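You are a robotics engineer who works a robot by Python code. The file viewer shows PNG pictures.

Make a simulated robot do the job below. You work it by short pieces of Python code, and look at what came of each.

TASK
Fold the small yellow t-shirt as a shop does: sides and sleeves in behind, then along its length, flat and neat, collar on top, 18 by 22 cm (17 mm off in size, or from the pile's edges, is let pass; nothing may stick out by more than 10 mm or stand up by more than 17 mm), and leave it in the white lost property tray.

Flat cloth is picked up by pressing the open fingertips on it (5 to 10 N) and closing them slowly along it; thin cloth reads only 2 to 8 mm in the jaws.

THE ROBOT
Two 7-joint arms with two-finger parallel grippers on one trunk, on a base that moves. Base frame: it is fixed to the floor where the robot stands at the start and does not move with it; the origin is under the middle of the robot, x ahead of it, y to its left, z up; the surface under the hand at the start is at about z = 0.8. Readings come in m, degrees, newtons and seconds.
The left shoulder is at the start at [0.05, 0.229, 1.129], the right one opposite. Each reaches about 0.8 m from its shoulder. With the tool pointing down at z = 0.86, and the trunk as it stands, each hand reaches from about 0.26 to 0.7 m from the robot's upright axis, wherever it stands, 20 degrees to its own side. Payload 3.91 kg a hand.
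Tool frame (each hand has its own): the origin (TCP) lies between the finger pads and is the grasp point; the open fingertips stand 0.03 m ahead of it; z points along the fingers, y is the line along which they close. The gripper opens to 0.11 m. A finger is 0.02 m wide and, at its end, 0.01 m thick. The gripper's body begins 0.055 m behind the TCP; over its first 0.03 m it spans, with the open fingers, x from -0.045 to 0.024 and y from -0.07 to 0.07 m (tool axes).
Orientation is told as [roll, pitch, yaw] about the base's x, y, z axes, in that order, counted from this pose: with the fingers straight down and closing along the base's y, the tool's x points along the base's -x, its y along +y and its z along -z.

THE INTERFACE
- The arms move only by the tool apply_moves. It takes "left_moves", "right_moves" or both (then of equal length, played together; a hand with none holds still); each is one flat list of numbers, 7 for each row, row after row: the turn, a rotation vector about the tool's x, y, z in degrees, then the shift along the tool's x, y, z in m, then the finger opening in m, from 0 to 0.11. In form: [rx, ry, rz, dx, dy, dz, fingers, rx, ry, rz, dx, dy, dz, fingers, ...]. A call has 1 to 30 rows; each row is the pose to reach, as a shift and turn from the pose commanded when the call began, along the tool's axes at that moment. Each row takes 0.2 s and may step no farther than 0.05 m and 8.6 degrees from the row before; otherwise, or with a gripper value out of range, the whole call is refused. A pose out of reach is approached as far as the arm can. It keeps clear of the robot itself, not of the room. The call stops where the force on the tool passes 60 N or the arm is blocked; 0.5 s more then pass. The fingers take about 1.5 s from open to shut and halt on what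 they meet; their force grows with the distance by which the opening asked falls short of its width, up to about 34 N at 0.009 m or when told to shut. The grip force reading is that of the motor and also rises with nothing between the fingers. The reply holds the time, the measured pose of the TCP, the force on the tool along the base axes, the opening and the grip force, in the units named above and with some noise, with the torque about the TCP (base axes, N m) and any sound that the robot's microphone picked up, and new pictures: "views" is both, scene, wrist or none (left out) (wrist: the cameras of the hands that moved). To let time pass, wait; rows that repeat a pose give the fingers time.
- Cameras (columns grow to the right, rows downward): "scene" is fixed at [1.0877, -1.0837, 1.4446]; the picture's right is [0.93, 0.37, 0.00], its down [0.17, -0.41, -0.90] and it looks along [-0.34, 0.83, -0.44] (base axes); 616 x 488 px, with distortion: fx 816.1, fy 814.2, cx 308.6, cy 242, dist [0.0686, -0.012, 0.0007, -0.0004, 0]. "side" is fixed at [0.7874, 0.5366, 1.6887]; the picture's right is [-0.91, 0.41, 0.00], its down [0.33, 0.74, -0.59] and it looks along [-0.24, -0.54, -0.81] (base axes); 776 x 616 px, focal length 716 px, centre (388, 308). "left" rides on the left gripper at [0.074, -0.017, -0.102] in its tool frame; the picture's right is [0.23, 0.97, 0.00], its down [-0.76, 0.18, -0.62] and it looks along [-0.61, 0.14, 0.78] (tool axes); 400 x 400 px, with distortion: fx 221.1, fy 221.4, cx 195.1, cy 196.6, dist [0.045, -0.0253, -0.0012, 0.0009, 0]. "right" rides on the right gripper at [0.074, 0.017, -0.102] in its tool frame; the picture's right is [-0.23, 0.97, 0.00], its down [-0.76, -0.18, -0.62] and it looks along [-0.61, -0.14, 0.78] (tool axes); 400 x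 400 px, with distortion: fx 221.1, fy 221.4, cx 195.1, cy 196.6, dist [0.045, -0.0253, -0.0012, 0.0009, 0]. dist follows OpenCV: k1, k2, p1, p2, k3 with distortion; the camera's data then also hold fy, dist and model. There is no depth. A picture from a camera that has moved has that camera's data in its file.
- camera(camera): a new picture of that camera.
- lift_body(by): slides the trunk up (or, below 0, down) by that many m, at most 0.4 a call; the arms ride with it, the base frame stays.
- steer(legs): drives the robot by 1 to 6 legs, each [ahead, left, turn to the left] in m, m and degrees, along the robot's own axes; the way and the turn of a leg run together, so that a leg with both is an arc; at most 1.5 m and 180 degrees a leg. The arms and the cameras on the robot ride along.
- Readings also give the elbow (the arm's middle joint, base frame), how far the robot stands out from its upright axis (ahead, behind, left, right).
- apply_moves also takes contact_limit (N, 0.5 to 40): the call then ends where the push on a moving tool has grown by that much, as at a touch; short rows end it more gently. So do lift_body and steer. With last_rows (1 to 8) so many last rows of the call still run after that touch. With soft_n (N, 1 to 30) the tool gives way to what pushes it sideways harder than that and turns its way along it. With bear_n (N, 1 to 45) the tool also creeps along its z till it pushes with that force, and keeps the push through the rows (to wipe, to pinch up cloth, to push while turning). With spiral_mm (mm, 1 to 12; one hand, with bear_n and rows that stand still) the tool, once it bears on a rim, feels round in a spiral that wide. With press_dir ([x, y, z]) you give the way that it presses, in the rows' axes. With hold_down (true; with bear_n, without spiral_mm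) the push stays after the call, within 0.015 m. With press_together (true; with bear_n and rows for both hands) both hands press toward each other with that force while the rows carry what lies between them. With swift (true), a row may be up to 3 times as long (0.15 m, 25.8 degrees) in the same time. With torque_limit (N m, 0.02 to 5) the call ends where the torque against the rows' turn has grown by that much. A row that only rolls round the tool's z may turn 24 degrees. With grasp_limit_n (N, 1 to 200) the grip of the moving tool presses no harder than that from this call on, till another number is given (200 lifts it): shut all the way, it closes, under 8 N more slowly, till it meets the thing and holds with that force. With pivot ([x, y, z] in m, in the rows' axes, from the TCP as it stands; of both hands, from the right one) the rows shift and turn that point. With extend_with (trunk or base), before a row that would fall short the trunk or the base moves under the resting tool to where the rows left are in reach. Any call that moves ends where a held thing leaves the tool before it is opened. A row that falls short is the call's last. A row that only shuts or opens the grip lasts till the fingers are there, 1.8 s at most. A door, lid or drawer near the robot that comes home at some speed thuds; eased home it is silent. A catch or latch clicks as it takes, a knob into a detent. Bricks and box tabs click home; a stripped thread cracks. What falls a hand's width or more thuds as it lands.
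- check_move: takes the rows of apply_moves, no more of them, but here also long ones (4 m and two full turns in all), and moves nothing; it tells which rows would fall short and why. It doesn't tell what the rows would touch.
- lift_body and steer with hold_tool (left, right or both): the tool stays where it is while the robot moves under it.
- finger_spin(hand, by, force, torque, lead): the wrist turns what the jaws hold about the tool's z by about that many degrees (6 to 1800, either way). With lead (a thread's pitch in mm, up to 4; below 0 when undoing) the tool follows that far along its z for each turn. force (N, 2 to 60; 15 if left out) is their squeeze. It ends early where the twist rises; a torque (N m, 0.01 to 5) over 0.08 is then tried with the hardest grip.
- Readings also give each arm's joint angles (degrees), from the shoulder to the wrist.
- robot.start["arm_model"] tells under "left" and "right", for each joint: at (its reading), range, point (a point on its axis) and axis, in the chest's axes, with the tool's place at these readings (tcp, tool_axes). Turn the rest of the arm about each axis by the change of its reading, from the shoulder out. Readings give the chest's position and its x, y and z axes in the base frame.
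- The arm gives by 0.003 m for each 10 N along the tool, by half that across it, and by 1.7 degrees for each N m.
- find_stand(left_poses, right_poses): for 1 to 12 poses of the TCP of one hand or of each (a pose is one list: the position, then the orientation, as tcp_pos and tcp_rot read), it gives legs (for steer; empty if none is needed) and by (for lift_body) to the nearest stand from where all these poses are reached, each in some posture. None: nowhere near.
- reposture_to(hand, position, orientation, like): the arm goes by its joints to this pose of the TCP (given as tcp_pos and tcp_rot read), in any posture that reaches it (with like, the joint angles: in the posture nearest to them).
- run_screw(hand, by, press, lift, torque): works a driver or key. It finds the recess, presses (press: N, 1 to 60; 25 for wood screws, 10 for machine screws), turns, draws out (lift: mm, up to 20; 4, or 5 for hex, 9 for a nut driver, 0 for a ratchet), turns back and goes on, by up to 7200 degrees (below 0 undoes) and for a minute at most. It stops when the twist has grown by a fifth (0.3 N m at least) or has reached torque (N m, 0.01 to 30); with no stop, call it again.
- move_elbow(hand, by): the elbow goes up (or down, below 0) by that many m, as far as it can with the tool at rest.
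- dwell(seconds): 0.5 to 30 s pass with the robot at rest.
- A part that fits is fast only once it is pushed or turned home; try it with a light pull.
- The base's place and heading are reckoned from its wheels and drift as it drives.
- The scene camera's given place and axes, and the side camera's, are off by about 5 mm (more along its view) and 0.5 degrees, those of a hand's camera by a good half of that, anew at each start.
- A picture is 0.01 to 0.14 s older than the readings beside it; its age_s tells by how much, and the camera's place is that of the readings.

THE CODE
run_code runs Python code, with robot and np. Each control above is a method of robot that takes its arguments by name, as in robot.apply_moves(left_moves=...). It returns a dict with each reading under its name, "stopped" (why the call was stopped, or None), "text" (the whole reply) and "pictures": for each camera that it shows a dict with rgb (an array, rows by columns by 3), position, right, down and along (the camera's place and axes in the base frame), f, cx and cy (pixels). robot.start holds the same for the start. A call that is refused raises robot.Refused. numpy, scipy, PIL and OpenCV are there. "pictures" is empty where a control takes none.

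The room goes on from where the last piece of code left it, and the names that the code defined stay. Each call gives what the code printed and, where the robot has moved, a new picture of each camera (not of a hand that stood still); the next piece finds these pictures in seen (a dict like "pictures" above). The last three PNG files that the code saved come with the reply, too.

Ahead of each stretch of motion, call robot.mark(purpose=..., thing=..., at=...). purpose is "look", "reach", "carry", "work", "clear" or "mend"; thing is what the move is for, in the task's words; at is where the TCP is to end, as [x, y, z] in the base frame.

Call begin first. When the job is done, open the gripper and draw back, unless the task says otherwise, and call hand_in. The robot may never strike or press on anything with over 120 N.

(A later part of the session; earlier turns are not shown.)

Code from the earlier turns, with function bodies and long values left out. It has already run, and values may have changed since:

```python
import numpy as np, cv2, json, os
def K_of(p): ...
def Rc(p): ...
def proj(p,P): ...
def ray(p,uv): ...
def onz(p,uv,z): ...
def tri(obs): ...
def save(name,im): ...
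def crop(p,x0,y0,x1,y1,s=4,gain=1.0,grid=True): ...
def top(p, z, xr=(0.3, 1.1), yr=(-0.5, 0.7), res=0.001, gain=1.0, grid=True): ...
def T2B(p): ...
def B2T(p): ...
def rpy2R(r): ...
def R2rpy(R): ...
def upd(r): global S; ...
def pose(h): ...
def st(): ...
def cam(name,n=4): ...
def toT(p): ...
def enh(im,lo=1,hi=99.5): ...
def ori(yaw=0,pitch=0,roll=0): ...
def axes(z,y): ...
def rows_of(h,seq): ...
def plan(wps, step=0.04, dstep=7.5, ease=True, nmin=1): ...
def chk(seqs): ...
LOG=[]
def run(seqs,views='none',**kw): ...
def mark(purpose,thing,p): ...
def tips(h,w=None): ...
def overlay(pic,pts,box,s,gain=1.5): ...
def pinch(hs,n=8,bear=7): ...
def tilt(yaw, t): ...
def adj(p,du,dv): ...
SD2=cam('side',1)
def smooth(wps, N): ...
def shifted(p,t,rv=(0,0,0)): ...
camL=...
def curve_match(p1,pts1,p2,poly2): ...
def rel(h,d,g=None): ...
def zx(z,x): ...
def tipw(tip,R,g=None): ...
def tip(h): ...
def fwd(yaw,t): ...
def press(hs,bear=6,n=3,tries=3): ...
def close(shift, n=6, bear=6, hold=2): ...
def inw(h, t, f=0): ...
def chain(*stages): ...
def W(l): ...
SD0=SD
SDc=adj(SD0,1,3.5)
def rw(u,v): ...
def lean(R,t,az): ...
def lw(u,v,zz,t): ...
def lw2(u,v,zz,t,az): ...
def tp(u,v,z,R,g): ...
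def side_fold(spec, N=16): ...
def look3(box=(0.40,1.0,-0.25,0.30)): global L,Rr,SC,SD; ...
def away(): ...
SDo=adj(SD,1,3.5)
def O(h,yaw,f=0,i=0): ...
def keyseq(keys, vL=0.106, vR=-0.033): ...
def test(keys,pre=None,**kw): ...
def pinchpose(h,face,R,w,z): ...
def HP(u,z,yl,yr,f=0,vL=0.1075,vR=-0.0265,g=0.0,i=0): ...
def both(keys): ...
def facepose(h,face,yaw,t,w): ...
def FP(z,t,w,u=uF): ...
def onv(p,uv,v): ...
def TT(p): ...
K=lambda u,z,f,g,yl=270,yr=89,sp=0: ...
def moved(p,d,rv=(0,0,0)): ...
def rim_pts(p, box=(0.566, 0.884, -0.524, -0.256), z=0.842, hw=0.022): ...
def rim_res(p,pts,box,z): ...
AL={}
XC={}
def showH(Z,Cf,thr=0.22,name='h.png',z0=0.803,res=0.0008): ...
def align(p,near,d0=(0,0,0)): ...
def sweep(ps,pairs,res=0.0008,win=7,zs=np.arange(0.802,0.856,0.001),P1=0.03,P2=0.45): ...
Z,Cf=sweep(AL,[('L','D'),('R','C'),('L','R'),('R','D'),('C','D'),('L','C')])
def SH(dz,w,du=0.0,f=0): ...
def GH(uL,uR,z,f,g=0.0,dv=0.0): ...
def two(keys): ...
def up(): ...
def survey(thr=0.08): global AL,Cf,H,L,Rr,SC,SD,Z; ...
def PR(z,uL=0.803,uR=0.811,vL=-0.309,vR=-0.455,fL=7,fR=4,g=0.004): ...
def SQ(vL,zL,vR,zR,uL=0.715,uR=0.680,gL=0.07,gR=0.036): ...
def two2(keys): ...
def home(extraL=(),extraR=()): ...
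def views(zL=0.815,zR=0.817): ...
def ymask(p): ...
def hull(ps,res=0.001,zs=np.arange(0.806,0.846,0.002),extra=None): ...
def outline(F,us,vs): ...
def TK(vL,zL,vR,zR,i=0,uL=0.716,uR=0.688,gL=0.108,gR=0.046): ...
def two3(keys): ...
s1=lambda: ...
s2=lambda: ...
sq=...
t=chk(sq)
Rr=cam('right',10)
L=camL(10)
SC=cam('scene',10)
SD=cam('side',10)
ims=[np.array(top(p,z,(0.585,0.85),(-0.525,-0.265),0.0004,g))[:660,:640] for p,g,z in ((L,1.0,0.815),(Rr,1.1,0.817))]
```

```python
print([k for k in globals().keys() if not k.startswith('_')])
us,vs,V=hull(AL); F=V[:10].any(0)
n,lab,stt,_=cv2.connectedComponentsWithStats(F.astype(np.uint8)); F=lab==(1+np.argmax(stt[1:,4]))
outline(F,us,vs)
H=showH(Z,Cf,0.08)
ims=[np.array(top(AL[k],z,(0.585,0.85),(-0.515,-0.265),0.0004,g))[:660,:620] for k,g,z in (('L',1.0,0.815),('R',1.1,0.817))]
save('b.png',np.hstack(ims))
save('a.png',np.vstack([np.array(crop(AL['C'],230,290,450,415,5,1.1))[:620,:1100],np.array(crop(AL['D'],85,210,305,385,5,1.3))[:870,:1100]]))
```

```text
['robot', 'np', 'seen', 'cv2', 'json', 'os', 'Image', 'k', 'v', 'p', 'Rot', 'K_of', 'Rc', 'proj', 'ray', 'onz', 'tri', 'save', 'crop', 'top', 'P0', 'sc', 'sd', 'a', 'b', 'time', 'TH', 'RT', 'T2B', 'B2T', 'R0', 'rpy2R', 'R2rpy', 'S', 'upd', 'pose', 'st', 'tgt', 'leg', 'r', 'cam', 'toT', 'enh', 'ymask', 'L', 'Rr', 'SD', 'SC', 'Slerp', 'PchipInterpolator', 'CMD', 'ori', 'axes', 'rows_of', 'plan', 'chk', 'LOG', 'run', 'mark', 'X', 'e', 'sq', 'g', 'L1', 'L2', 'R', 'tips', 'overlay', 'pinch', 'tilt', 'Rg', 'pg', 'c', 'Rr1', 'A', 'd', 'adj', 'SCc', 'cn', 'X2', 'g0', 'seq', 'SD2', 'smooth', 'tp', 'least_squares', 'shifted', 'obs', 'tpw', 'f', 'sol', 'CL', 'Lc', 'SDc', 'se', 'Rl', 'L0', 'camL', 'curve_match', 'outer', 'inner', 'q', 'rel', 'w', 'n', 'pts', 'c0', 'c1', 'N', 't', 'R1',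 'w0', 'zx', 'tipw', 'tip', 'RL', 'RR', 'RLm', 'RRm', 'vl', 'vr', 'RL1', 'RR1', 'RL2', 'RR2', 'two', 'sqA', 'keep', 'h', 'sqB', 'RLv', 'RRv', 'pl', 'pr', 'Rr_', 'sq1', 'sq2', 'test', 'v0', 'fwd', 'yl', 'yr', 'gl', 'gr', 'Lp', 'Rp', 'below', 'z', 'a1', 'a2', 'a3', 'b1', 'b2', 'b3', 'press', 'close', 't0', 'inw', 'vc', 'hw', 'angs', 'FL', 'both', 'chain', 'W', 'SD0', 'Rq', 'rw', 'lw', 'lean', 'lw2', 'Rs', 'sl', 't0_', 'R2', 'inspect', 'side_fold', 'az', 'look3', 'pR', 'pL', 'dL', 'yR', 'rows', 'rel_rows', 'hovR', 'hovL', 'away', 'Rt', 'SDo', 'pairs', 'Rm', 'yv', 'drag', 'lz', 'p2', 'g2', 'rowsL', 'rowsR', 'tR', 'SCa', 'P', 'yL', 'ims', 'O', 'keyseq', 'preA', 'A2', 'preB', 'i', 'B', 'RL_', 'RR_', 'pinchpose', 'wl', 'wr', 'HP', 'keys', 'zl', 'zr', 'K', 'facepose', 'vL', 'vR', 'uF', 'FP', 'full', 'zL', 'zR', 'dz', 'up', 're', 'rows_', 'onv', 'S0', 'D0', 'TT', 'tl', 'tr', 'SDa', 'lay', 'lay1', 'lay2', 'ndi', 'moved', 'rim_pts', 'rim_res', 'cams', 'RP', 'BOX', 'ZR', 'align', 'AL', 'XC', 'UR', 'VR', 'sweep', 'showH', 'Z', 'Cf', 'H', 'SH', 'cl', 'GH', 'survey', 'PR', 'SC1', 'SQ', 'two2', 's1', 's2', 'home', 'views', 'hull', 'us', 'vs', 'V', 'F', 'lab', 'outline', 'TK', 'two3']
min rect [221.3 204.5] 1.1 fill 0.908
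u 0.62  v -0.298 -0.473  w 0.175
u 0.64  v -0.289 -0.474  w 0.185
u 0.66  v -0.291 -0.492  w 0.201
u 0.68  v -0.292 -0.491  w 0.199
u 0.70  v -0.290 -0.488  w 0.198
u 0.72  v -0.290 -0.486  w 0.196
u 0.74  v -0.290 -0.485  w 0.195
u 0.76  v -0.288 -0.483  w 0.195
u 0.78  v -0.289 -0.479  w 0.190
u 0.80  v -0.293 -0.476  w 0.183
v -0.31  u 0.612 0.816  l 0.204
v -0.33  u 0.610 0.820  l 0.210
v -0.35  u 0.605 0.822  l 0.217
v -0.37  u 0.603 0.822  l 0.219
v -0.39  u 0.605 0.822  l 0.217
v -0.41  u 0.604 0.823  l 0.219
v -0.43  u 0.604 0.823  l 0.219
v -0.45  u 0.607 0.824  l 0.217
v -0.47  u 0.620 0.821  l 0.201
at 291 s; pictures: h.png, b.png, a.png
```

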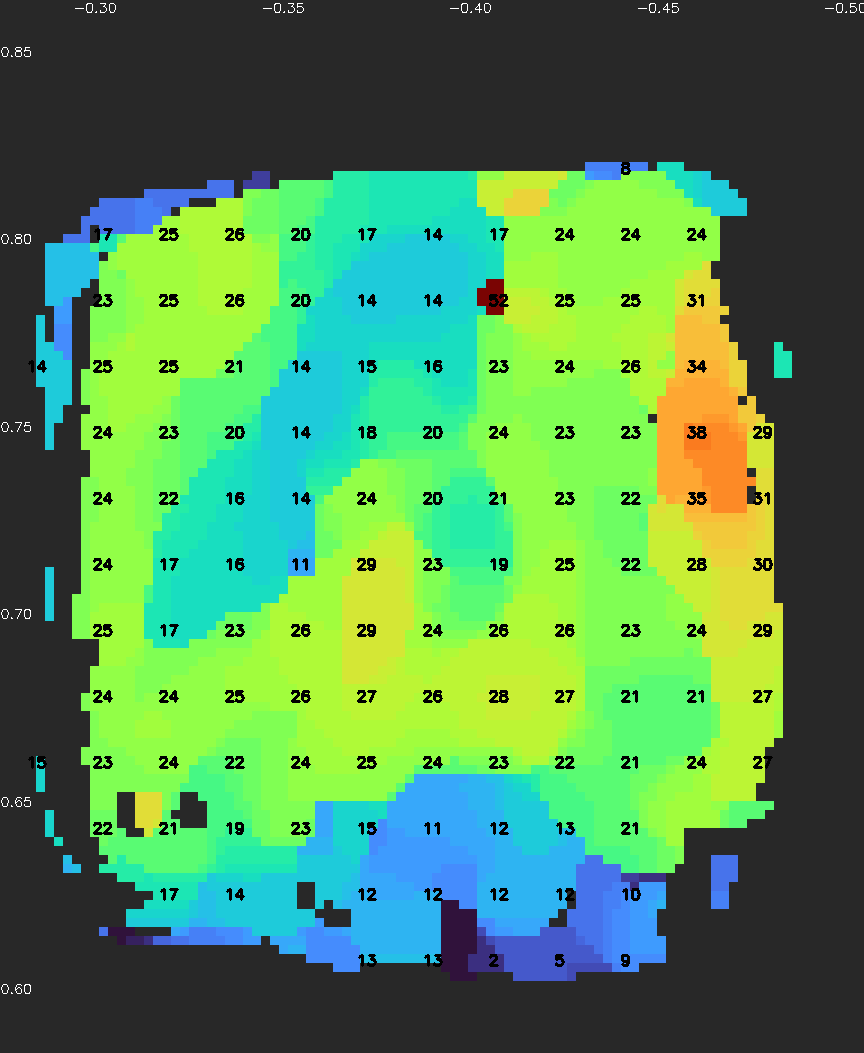

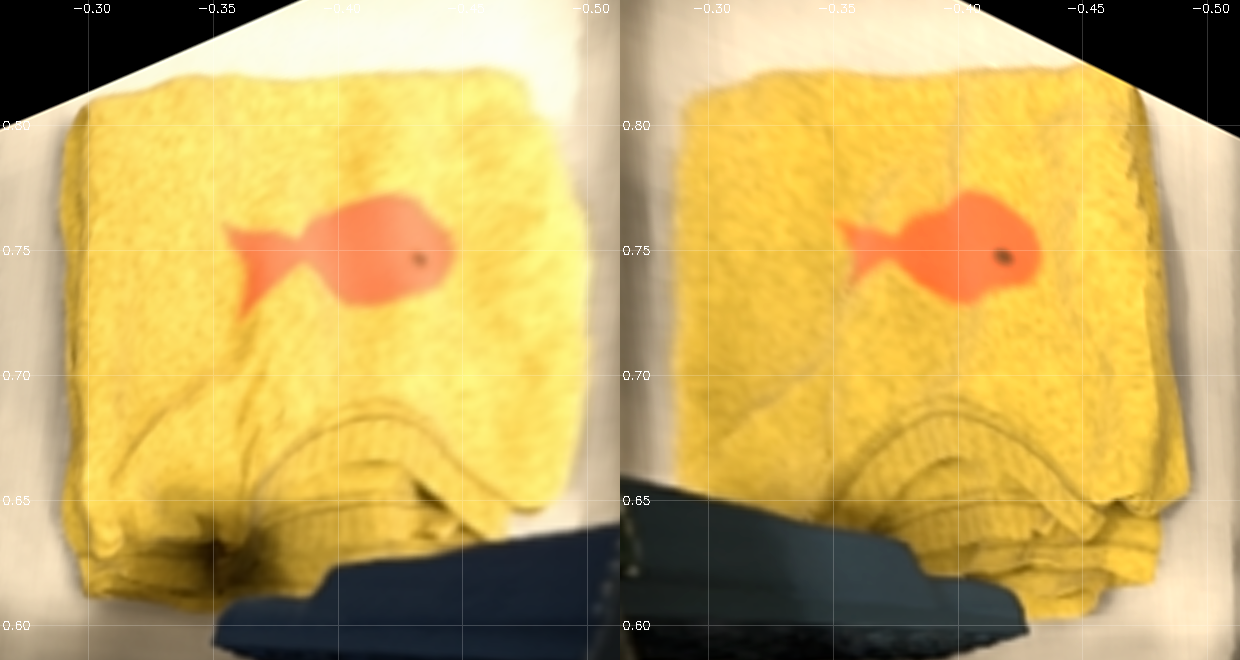

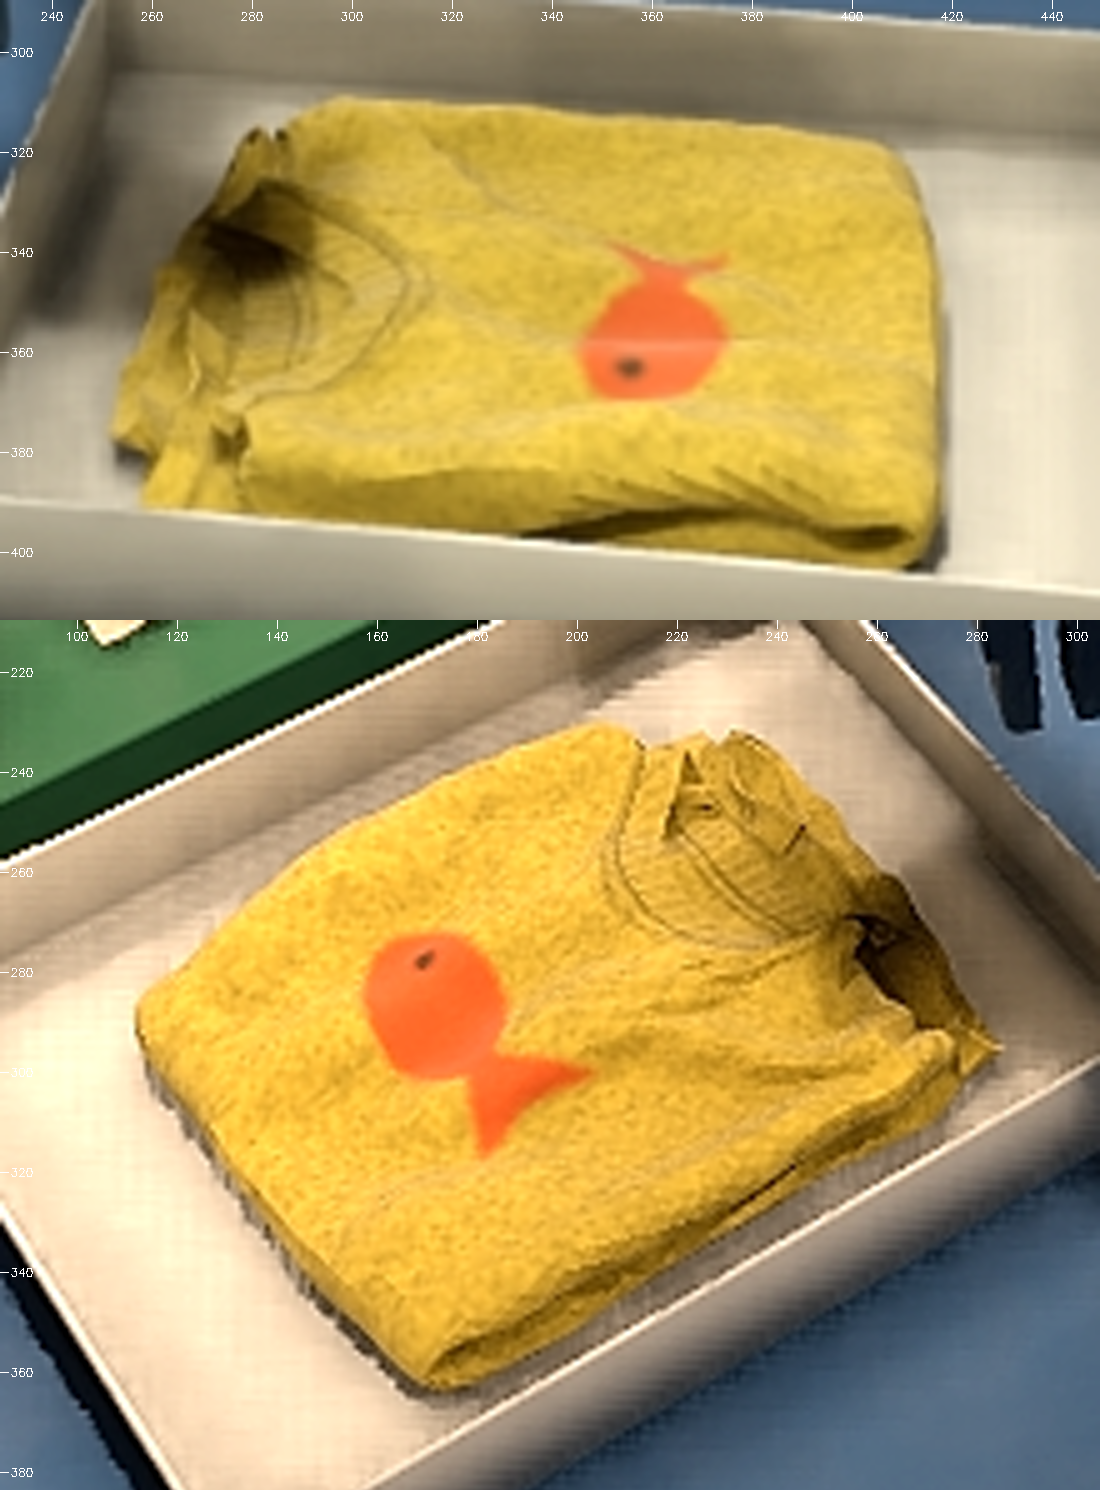

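```python
SCa=moved(SC,XC['C'][:3],XC['C'][3:])
save('a.png',np.hstack([crop(Rr,215,70,320,175,8,1.2),crop(SCa,245,345,315,400,12,1.2)[:660].repeat(1,0) if False else np.pad(crop(SCa,245,345,315,400,12,1.2),((0,180),(0,0),(0,0)))]))
print(Rr['position'],SCa['position'])
```

```text
[ 0.68432775 -0.53714     1.0032    ] [ 0.80688312 -1.32075082  1.44876488]
at 291 s; pictures: a.png
```

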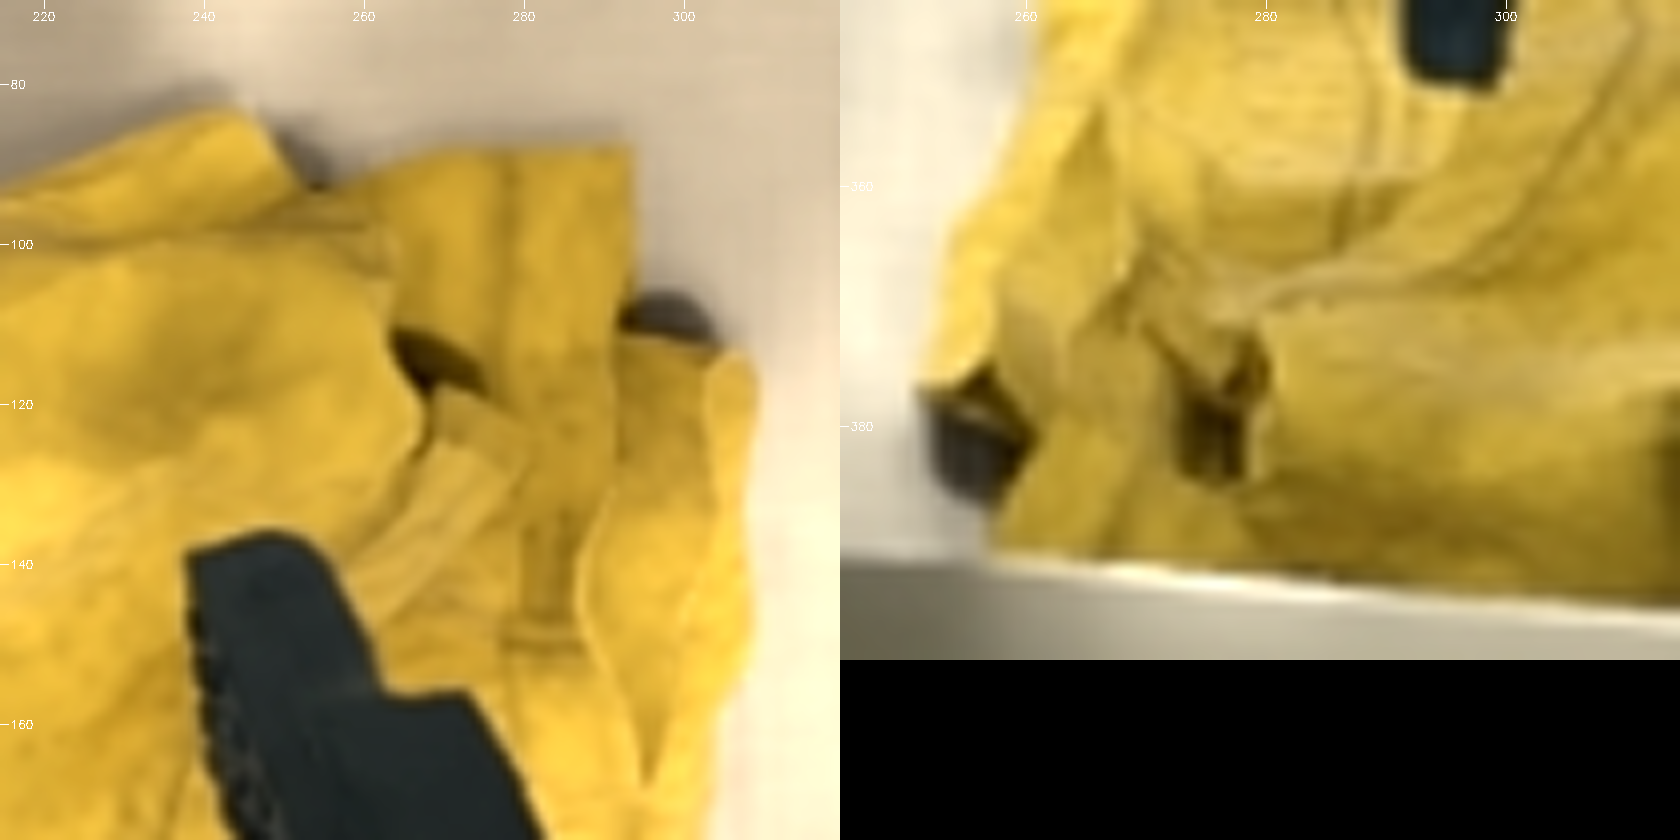

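```python
import re
ims=[np.array(top(q,0.805,(0.35,1.05),(-0.35,0.55),0.0012,1.1))[:580,:740] for q in (SD2,SDc,SD0,SDo)]
save('a.png',np.vstack([np.hstack(ims[:2]),np.hstack(ims[2:])]))
def g(t,k):
    m=re.search(k+r': (\[.*?\]|[-\d.]+)',t); return eval(m.group(1)) if m else None
for i,t in enumerate(LOG):
    if i<50: continue
    print(i,g(t,'t'),'L',B2T(np.array(g(t,'left_tcp_pos'))).round(3),np.round(g(t,'left_tcp_rot')),g(t,'left_grip_width'),'R',B2T(np.array(g(t,'right_tcp_pos'))).round(3),np.round(g(t,'right_tcp_rot')),g(t,'right_grip_width'))
```

```text
50 162.1 L [0.78  0.026 0.848] [  -0.   12. -166.] 0.0027 R [0.486 0.075 0.835] [40.  0. 14.] 0.0027
51 162.9 L [0.779 0.018 0.845] [  -0.   12. -166.] 0.0027 R [0.485 0.069 0.836] [40.  0. 14.] 0.0027
52 164.4 L [ 0.779 -0.018  0.854] [  -0.   12. -166.] 0.0398 R [0.486 0.055 0.847] [40.  0. 14.] 0.0218
53 168.1 L [ 0.489 -0.106  0.888] [  -0.   -0. -166.] 0.0398 R [ 0.774 -0.169  0.886] [ 0.  0. 14.] 0.0413
54 171.3 L [ 0.489 -0.105  0.888] [  -0.   -0. -166.] 0.0398 R [0.782 0.055 0.872] [ 1. -8. 14.] 0.0296
55 176.3 L [ 0.487 -0.111  0.837] [  -0.   -0. -166.] 0.0398 R [0.778 0.07  0.835] [ -0.  -0. -16.] 0.0523
56 177.1 L [ 0.487 -0.112  0.837] [  -0.   -0. -166.] 0.0398 R [0.778 0.07  0.834] [ -0.  -0. -16.] 0.0523
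57 178.3 L [ 0.486 -0.095  0.837] [  -0.    0. -166.] 0.0027 R [0.772 0.061 0.834] [  0.  -0. -16.] 0.0745
58 181.1 L [ 0.486 -0.095  0.837] [  -0.   -0. -166.] 0.0027 R [ 0.767 -0.173  0.873] [ 0.  0. 14.] 0.0425
59 182.5 L [ 0.486 -0.095  0.837] [  -0.   -0. -166.] 0.0027 R [ 0.759 -0.173  0.833] [ 3.  0. 14.] 0.0425
60 183.4 L [ 0.486 -0.095  0.837] [  -0.    0. -166.] 0.0027 R [ 0.76  -0.173  0.83 ] [ 3.  0. 14.] 0.0425
61 184.7 L [ 0.486 -0.095  0.837] [  -0.    0. -166.] 0.0027 R [ 0.76  -0.154  0.831] [ 3. -0. 14.] 0.0027
62 185.8 L [ 0.486 -0.095  0.837] [  -0.   -0. -166.] 0.0027 R [ 0.761 -0.17   0.837] [ 3.  0. 14.] 0.0027
63 186.8 L [ 0.486 -0.095  0.837] [  -0.   -0. -166.] 0.0027 R [ 0.762 -0.183  0.837] [ 3.  0. 14.] 0.0027
64 191.0 L [0.487 0.001 0.84 ] [  40.   -0. -166.] 0.0027 R [0.759 0.073 0.846] [-0. -5. 14.] 0.0027
65 192.4 L [0.487 0.023 0.84 ] [  40.   -0. -166.] 0.0027 R [0.759 0.087 0.842] [-0. -5. 14.] 0.0238
66 194.4 L [0.487 0.023 0.84 ] [  40.   -0. -166.] 0.0027 R [0.761 0.059 0.889] [-0. -5. 14.] 0.0347
67 196.3 L [0.487 0.023 0.84 ] [  40.   -0. -166.] 0.0027 R [0.751 0.039 0.845] [ 8.  0. 14.] 0.0285
68 197.4 L [0.487 0.023 0.84 ] [  40.   -0. -166.] 0.0027 R [0.751 0.025 0.843] [ 8.  0. 14.] 0.0023
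69 199.3 L [0.487 0.023 0.84 ] [  40.   -0. -166.] 0.0027 R [0.749 0.068 0.851] [-0.  0. 14.] 0.0023
70 203.7 L [0.481 0.116 0.897] [   0.   -0. -111.] 0.0449 R [0.759 0.001 0.907] [-0. -0. 14.] 0.0386
71 207.5 L [0.473 0.115 0.869] [  4.   0. -96.] 0.0449 R [ 0.464 -0.038  0.866] [ -4.  -0. 124.] 0.0538
72 209.1 L [0.479 0.116 0.839] [  4.   0. -96.] 0.0449 R [ 0.472 -0.036  0.834] [ -4.  -0. 124.] 0.0507
73 209.9 L [0.479 0.115 0.836] [  4.   0. -96.] 0.0449 R [ 0.471 -0.035  0.831] [ -4.  -0. 124.] 0.0507
74 211.6 L [0.497 0.108 0.838] [  4.  -0. -96.] 0.0035 R [ 0.494 -0.027  0.832] [ -4.  -0. 124.] 0.0031
75 214.4 L [0.521 0.107 1.016] [ -0.   0. -94.] 0.0035 R [ 0.521 -0.026  1.01 ] [  0.   0. 118.] 0.0031
76 218.6 L [0.747 0.107 0.895] [ -8.   1. -70.] 0.0035 R [ 0.747 -0.025  0.889] [ 8.  1. 98.] 0.0027
77 220.4 L [0.768 0.103 0.859] [ -6.   1. -72.] 0.0035 R [ 0.769 -0.028  0.854] [ 6.  1. 99.] 0.0031
78 222.6 L [0.772 0.102 0.903] [  0.   0. -73.] 0.0526 R [ 0.772 -0.028  0.898] [  0.   0. 101.] 0.0526
79 224.7 L [0.78  0.103 0.842] [ -6.   0. -74.] 0.0569 R [ 0.78  -0.032  0.837] [  6.   0. 102.] 0.0558
80 226.3 L [0.779 0.103 0.839] [ -6.   0. -74.] 0.0569 R [ 0.779 -0.032  0.834] [  6.   0. 102.] 0.0558
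81 227.0 L [0.779 0.103 0.838] [ -6.   0. -74.] 0.0569 R [ 0.779 -0.032  0.833] [  6.   0. 102.] 0.0558
82 229.4 L [0.756 0.102 0.842] [-10.   0. -74.] 0.0062 R [ 0.756 -0.032  0.835] [ 10.   0. 102.] 0.0066
83 231.4 L [0.744 0.102 0.89 ] [ -5.   0. -74.] 0.0062 R [ 0.744 -0.032  0.882] [  5.   0. 102.] 0.0066
84 235.0 L [0.7   0.101 1.092] [ 10.   0. -74.] 0.0062 R [ 0.7   -0.031  1.087] [-10.  -0. 102.] 0.0062
85 247.6 L [ 0.649 -0.325  0.859] [ 25.  -1. -75.] 0.0062 R [ 0.65  -0.457  0.854] [-25.  -1. 102.] 0.0062
86 253.4 L [ 0.603 -0.3    0.975] [  5.   1. -90.] 0.0211 R [ 0.603 -0.482  0.971] [ -5.   1. 114.] 0.0215
87 256.3 L [ 0.652 -0.332  0.852] [ -0.   0. -78.] 0.0371 R [ 0.662 -0.462  0.846] [ -0.  -0. 104.] 0.0355
88 258.0 L [ 0.668 -0.332  0.852] [ -0.  -0. -78.] 0.0031 R [ 0.679 -0.462  0.844] [ -0.  -0. 104.] 0.0035
89 259.5 L [ 0.668 -0.332  0.886] [ -0.   0. -78.] 0.0031 R [ 0.678 -0.461  0.879] [ -0.  -0. 104.] 0.0027
90 263.0 L [ 0.645 -0.329  0.866] [ 18.   1. -78.] 0.0031 R [ 0.646 -0.458  0.861] [-18.   0. 104.] 0.0027
91 266.9 L [ 0.623 -0.284  0.985] [  5.   1. -90.] 0.0078 R [ 0.623 -0.498  0.98 ] [ -5.   1. 114.] 0.0078
92 270.1 L [ 0.799 -0.308  0.852] [  7.  -0. -76.] 0.0039 R [ 0.81  -0.454  0.847] [ -4.  -0. 104.] 0.0043
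93 271.3 L [ 0.8   -0.309  0.849] [  7.  -0. -76.] 0.0039 R [ 0.811 -0.454  0.842] [ -4.  -0. 104.] 0.0047
94 272.4 L [ 0.8   -0.309  0.848] [  7.  -0. -76.] 0.0039 R [ 0.811 -0.454  0.842] [ -4.  -0. 104.] 0.0047
95 274.6 L [ 0.752 -0.305  0.915] [  7.   0. -76.] 0.0039 R [ 0.759 -0.465  0.908] [ -4.   0. 104.] 0.0043
96 277.3 L [ 0.716 -0.276  0.848] [ -0.   0. -76.] 0.0694 R [ 0.68  -0.507  0.855] [ -0.   0. 104.] 0.0359
97 279.5 L [ 0.715 -0.291  0.845] [ -0.   0. -76.] 0.0694 R [ 0.68  -0.483  0.838] [ -0.   0. 104.] 0.0359
98 282.8 L [ 0.577 -0.295  0.984] [  3.   1. -96.] 0.0082 R [ 0.576 -0.487  0.98 ] [ -3.   1. 120.] 0.009
99 286.0 L [ 0.716 -0.278  0.845] [ -0.   0. -76.] 0.1072 R [ 0.688 -0.506  0.838] [  0.   0. 104.] 0.046
100 288.4 L [ 0.716 -0.294  0.844] [ -0.   0. -76.] 0.1072 R [ 0.687 -0.483  0.846] [  0. -22. 104.] 0.046
101 291.0 L [ 0.716 -0.294  0.844] [ -0.   0. -76.] 0.1072 R [ 0.702 -0.464  0.901] [  0.   0. 104.] 0.0581
at 291 s; pictures: a.png
```

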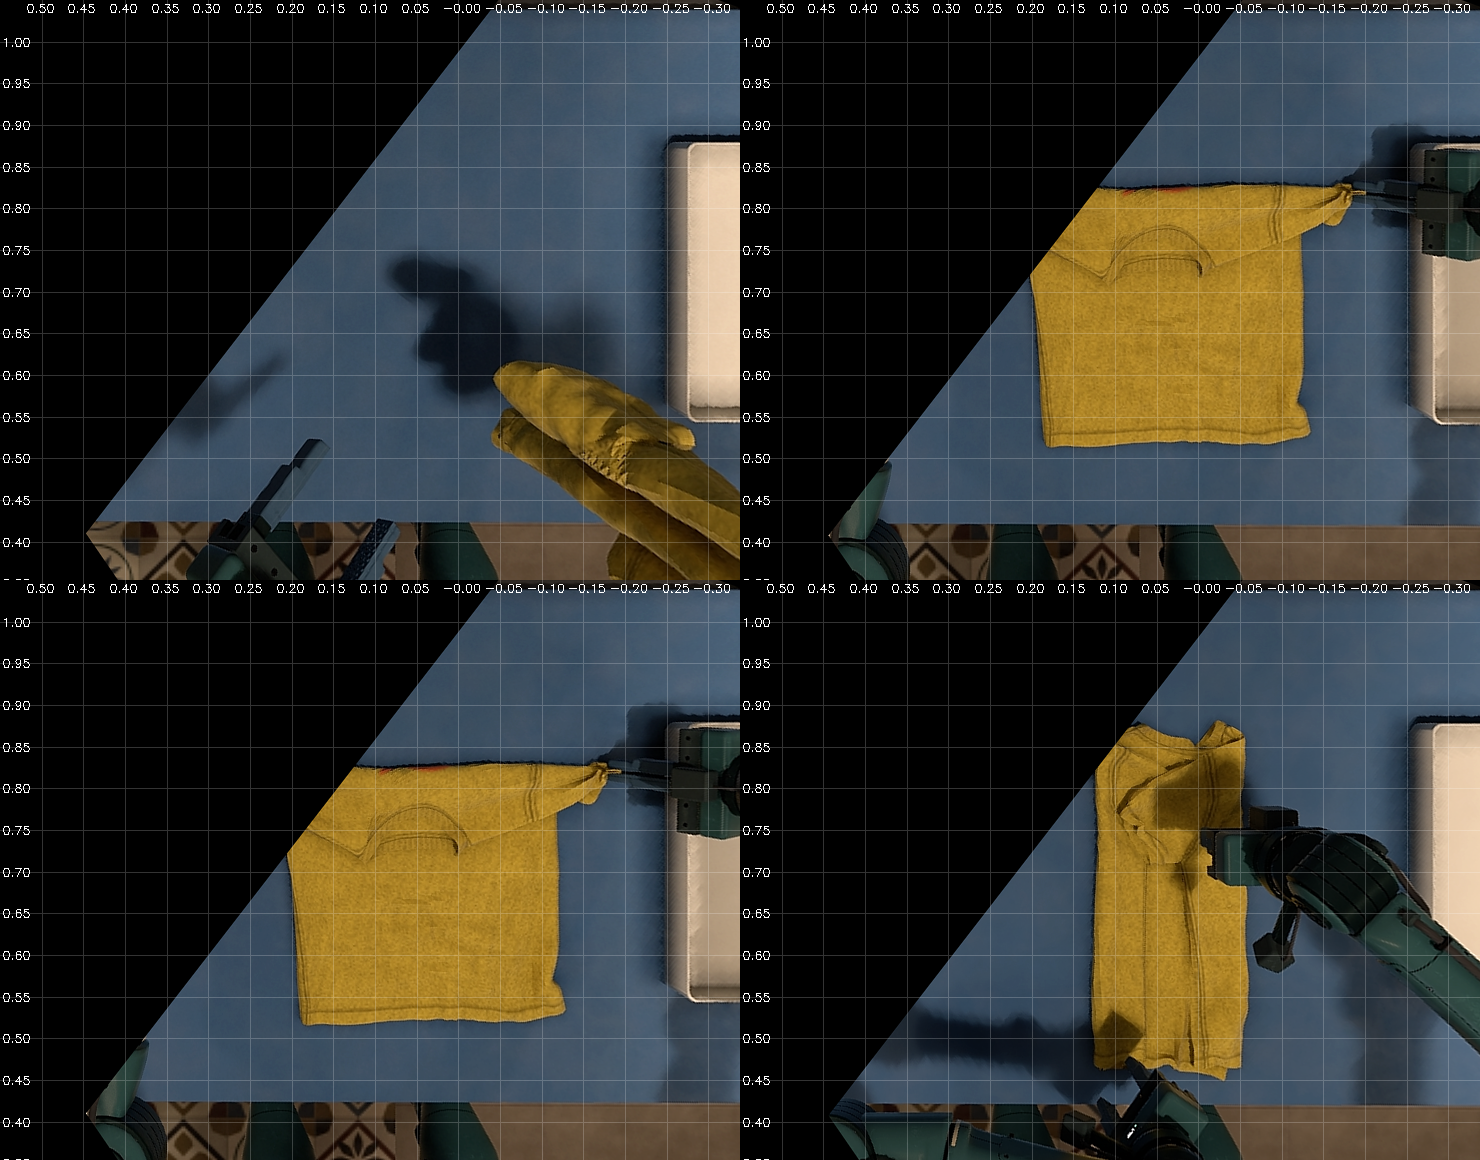

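```python
mark('clear','yellow t-shirt',[0.578,-0.295,0.985])
sq=smooth({'left':[tp(0.716,-0.284,0.818,O('left',270),0.107),tp(0.712,-0.283,0.862,O('left',269),0.107),tp(0.64,-0.29,0.93,O('left',260,3),0.06),tp(0.578,-0.295,0.955,O('left',250,3),0.03)],
           'right':[tp(0.63,-0.485,0.925,O('right',98,3),0.045),tp(0.578,-0.487,0.95,O('right',106,3),0.03)]},16)
print(chk(sq))
run(sq); st()
survey(); views()
us,vs,V=hull(AL); F=V[:10].any(0)
n,lab,stt,_=cv2.connectedComponentsWithStats(F.astype(np.uint8)); F=lab==(1+np.argmax(stt[1:,4]))
outline(F,us,vs)
```

```text
Traceback (most recent call last):
  File "code137", line 2, in <module>
    sq=smooth({'left':[tp(0.716,-0.284,0.818,O('left',270),0.107),tp(0.712,-0.283,0.862,O('left',269),0.107),tp(0.64,-0.29,0.93,O('left',260,3),0.06),tp(0.578,-0.295,0.955,O('left',250,3),0.03)],
  File "code25", line 4, in smooth
    full=plan(wps,step=0.002,dstep=0.4,ease=False)
  File "code6", line 23, in plan
    d=[max(max(np.linalg.norm(l[i+1][0]-l[i][0])/step,np.degrees(Rot.from_matrix(l[i][1].T@l[i+1][1]).magnitude())/dstep) for l in full.values())+1e-3 for i in range(n-1)]
       ~~~^^^^^^^^^^^^^^^^^^^^^^^^^^^^^^^^^^^^^^^^^^^^^^^^^^^^^^^^^^^^^^^^^^^^^^^^^^^^^^^^^^^^^^^^^^^^^^^^^^^^^^^^^^^^^^^^^^^^^^^^^^^^^^^^^^^^^^^
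  File "code6", line 23, in <genexpr>
    d=[max(max(np.linalg.norm(l[i+1][0]-l[i][0])/step,np.degrees(Rot.from_matrix(l[i][1].T@l[i+1][1]).magnitude())/dstep) for l in full.values())+1e-3 for i in range(n-1)]
                              ~^^^^^
IndexError: list index out of range
at 291 s; pictures: none, as the robot has not moved
```

```python
mark('clear','yellow t-shirt',[0.578,-0.295,0.985])
sq=smooth({'left':[tp(0.716,-0.284,0.818,O('left',270),0.107),tp(0.712,-0.283,0.862,O('left',269),0.107),tp(0.64,-0.29,0.93,O('left',260,3),0.06),tp(0.578,-0.295,0.955,O('left',250,3),0.03)],
           'right':[tp(0.696,-0.466,0.876,O('right',91,0),0.057),tp(0.672,-0.474,0.897,O('right',94,1),0.052),tp(0.62,-0.483,0.932,O('right',100,3),0.04),tp(0.578,-0.487,0.95,O('right',106,3),0.03)]},16)
c=chk(sq); print(c)
assert 'every row' in c
run(sq); st()
survey(); views()
us,vs,V=hull(AL); F=V[:10].any(0)
n,lab,stt,_=cv2.connectedComponentsWithStats(F.astype(np.uint8)); F=lab==(1+np.argmax(stt[1:,4]))
outline(F,us,vs)
```

```text
every row is in reach
t 294.6 stopped None
left T [ 0.5771 -0.2946  0.9845] rpy [   2.4    1.  -110.1] w 0.0304 gf 0.0 F [ 0.1 -0.4  0.1] q [86.2, 25.7, -77.4, 106.3, -92.9, 101.1, 150.3] el [ 0.5  -0.01  1.12]
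right T [ 0.5759 -0.4862  0.9793] rpy [ -3.    1.  105.7] w 0.0312 gf 0.1 F [-0.4  0.4 -0.1] q [112.3, 37.7, -109.0, 112.7, 101.4, -78.0, -35.1] el [ 0.45 -0.76  1.22]
chest [ 0.161 -0.35   1.13 ] [0.2405, -0.3012, 13.2]
L [ 0.002   0.0019 -0.0099  0.0012  0.0034  0.007 ] 34
R [ 0.0003 -0.0008 -0.0001 -0.0001  0.0011  0.0006] 28
height pct [ 9. 17. 22. 25. 32. 44.]
min rect [221.7 201. ] 1.1 fill 0.92
u 0.62  v -0.301 -0.473  w 0.172
u 0.64  v -0.293 -0.481  w 0.188
u 0.66  v -0.293 -0.493  w 0.200
u 0.68  v -0.292 -0.491  w 0.199
u 0.70  v -0.293 -0.488  w 0.195
u 0.72  v -0.292 -0.488  w 0.196
u 0.74  v -0.291 -0.486  w 0.195
u 0.76  v -0.293 -0.484  w 0.191
u 0.78  v -0.293 -0.481  w 0.188
u 0.80  v -0.295 -0.478  w 0.183
v -0.31  u 0.612 0.816  l 0.204
v -0.33  u 0.610 0.819  l 0.209
v -0.35  u 0.605 0.821  l 0.216
v -0.37  u 0.604 0.822  l 0.218
v -0.39  u 0.605 0.824  l 0.219
v -0.41  u 0.604 0.824  l 0.220
v -0.43  u 0.604 0.824  l 0.220
v -0.45  u 0.607 0.825  l 0.218
v -0.47  u 0.619 0.822  l 0.203
at 295 s; pictures: scene, right, left, side, h.png, a.png, b.png
```

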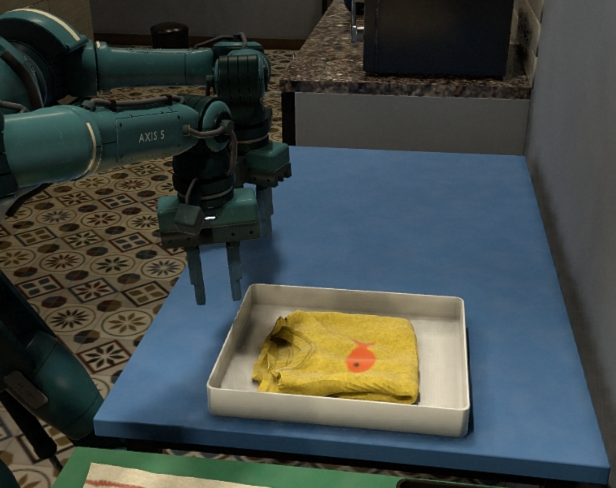

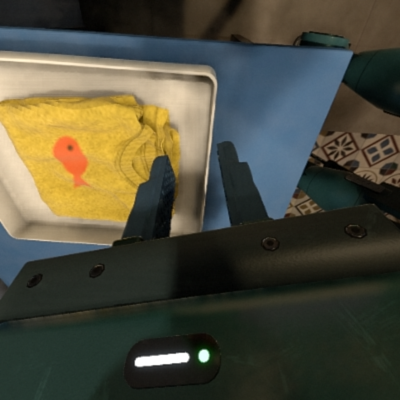

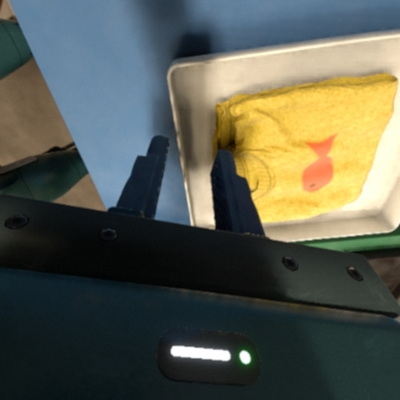

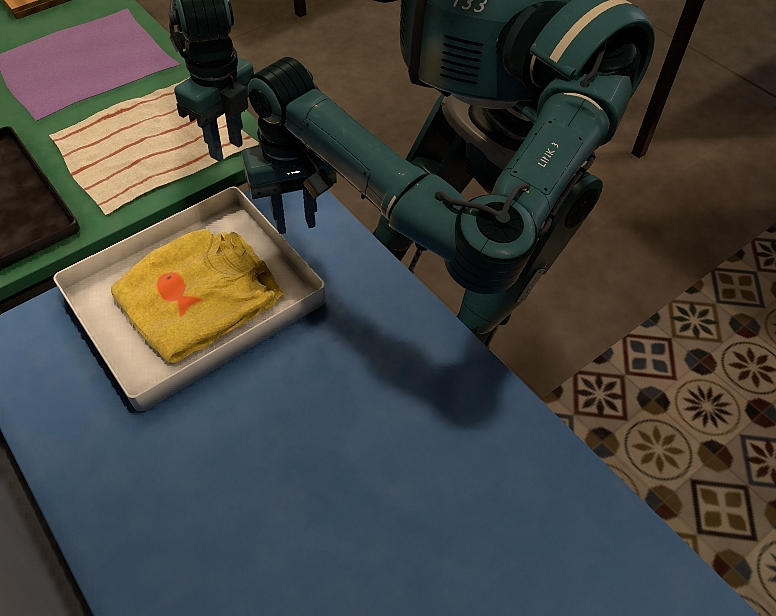

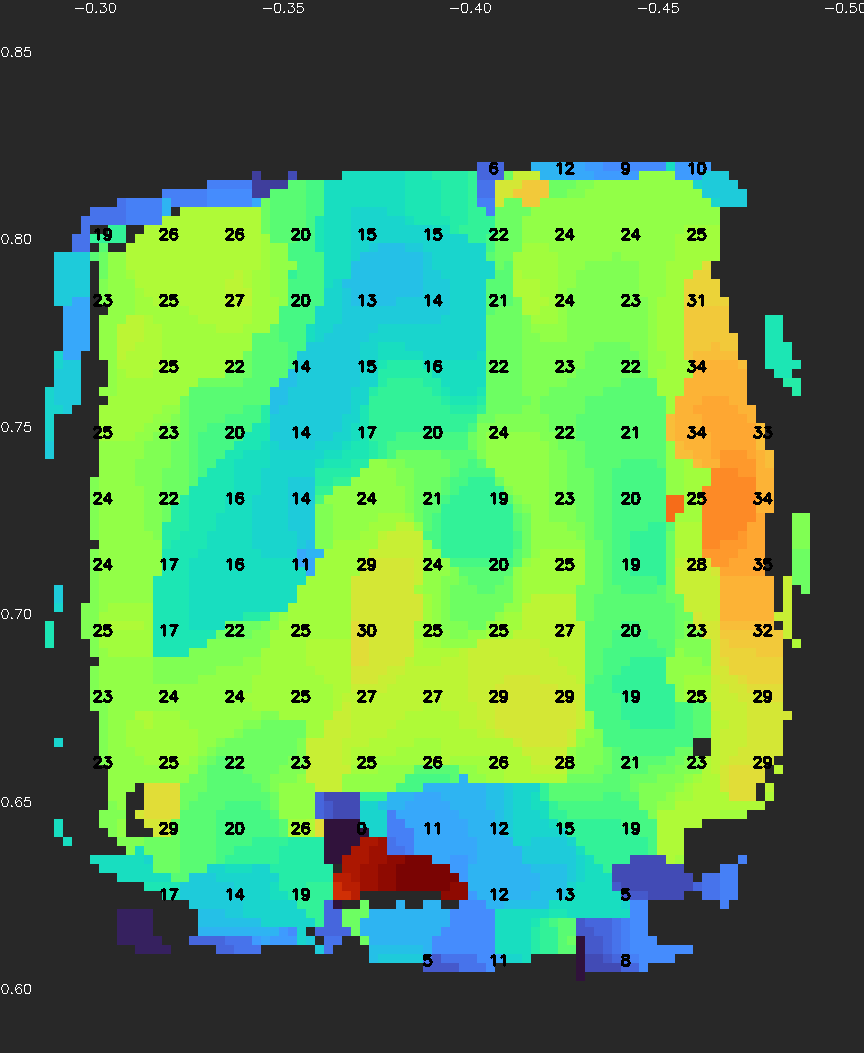

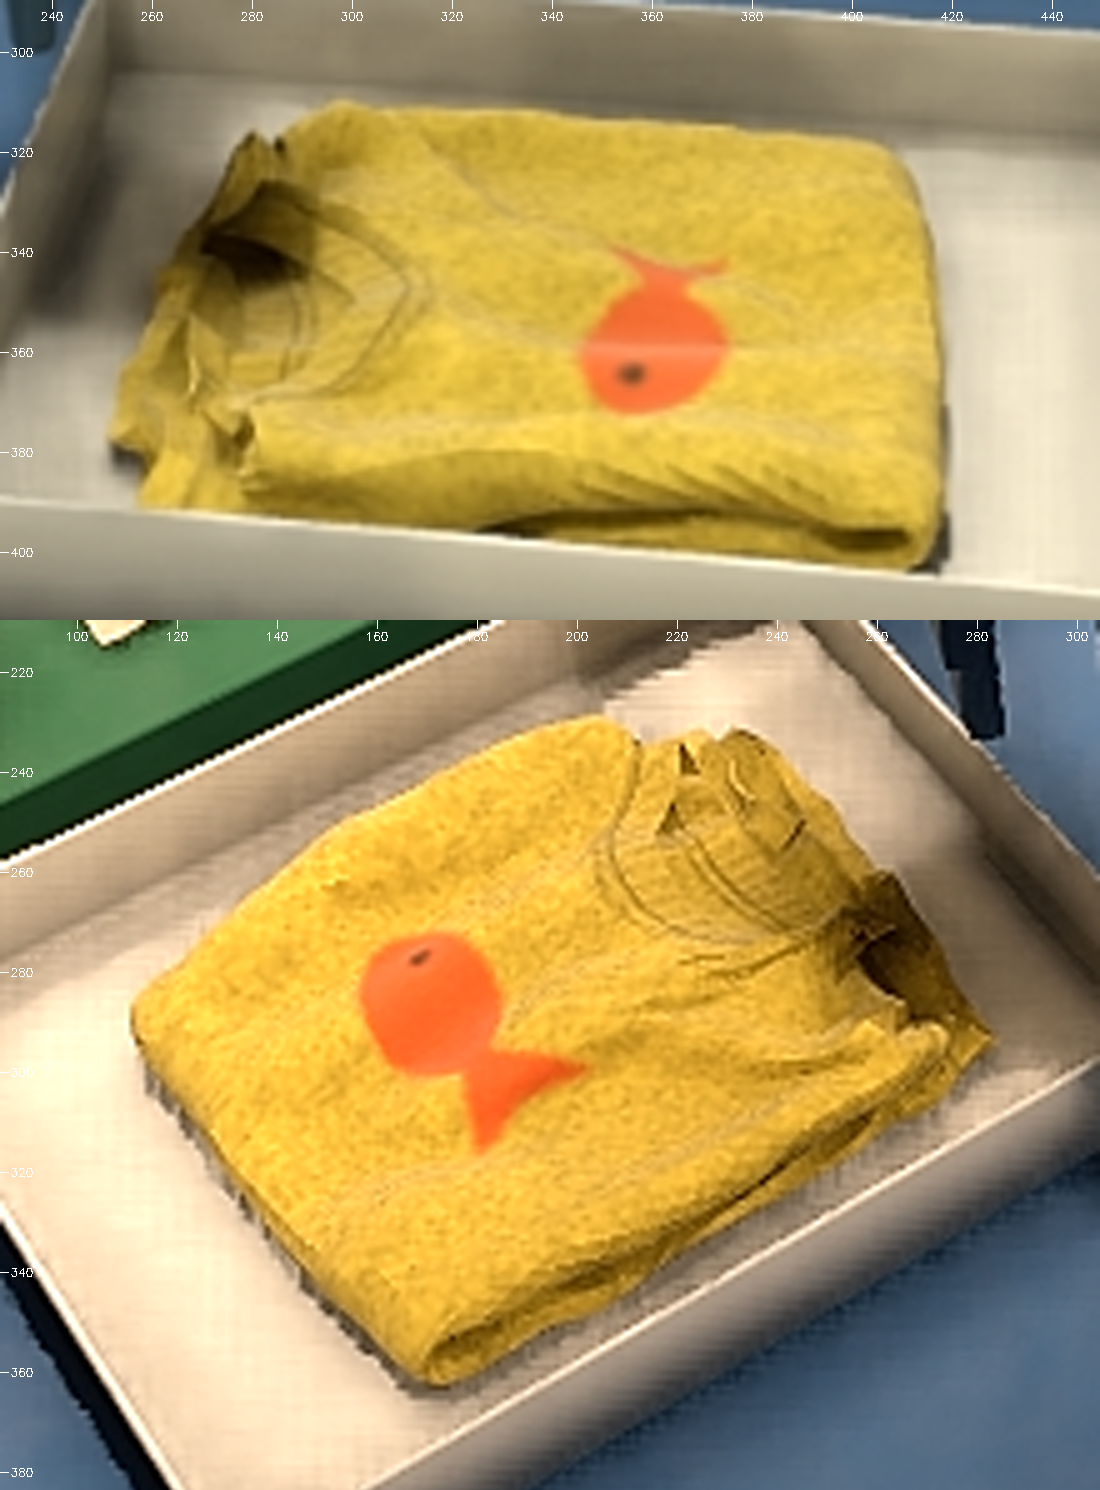

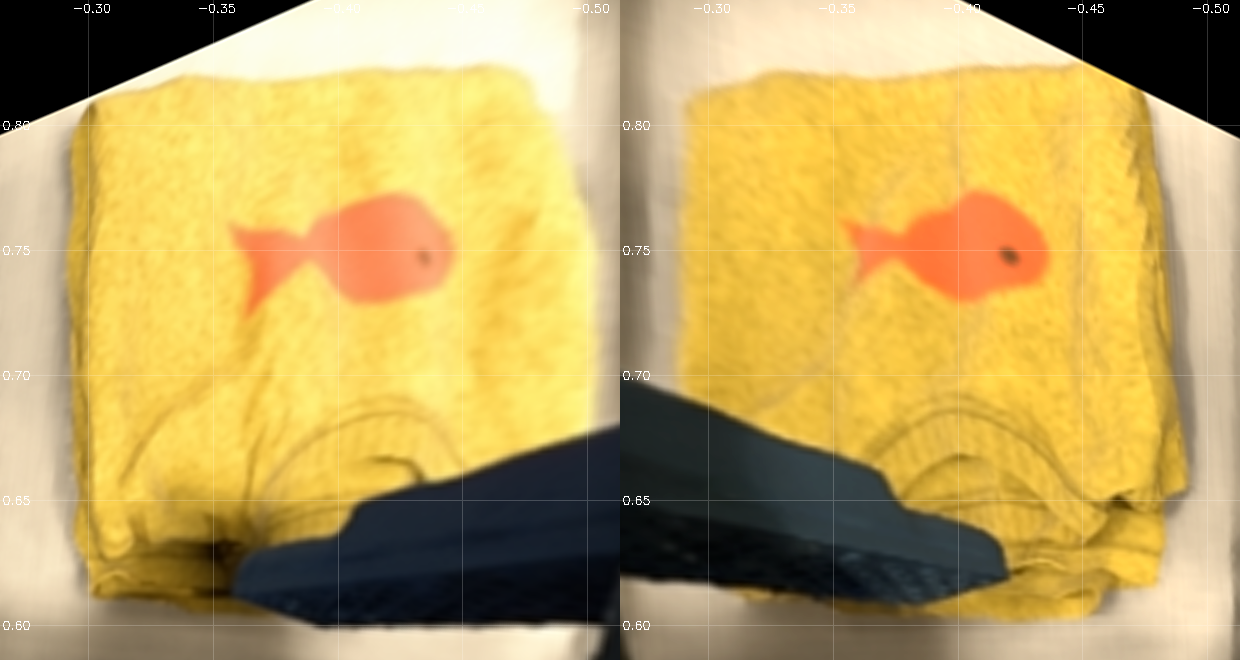

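```python
def W(uL,vL,zL,uR,vR,zR,yl=268,yr=90,f=0,gL=0.052,gR=0.054,i=0):
    # right-hand frame; fingertip positions
    return tp(uL,vL-0.0035,zL+0.0065,O('left',yl,f,i),gL),tp(uR,vR,zR,O('right',yr,f,i),gR)
def both(keys): return {'left':[k[0] for k in keys],'right':[k[1] for k in keys]}
mark('mend','yellow t-shirt',[0.652,-0.328,0.842])
sq=smooth(both([W(0.638,-0.319,0.878,0.648,-0.464,0.878,264,94),W(0.652,-0.325,0.842,0.663,-0.458,0.842),W(0.652,-0.325,0.814,0.663,-0.458,0.814)]),14)
c=chk(sq); print(c); assert 'every row' in c
run(sq); press(['left','right'],6,3); st()
Rr=cam('right',4); L=camL(4); SC=cam('scene',4)
save('a.png',np.hstack([cv2.resize(L['rgb'],None,fx=2,fy=2,interpolation=cv2.INTER_CUBIC),cv2.resize(Rr['rgb'],None,fx=2,fy=2,interpolation=cv2.INTER_CUBIC)]))
save('b.png',crop(SC,230,290,450,415,5,1.1))
```

```text
every row is in reach
press {'left': (np.float64(0.8484), array([-0. , -0.1,  4.1])), 'right': (np.float64(0.8412), array([-0.5,  0.2,  4.3]))}
t 298.8 stopped None
left T [ 0.652  -0.3284  0.8484] rpy [  0.1   0.3 -92.1] w 0.0523 gf 0.1 F [-0.  -0.1  4.1] q [75.2, 14.8, -85.4, 79.7, -104.4, 88.4, 153.2] el [ 0.51 -0.07  1.05]
right T [ 0.6628 -0.4575  0.8412] rpy [-0.3  0.2 90. ] w 0.0542 gf 0.1 F [-0.5  0.2  4.3] q [94.5, 22.2, -115.1, 83.8, 96.8, -67.3, -31.3] el [ 0.5  -0.68  1.14]
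chest [ 0.16  -0.35   1.129] [0.2404, -0.3012, 13.2]
at 299 s; pictures: scene, right, left, side, a.png, b.png
```

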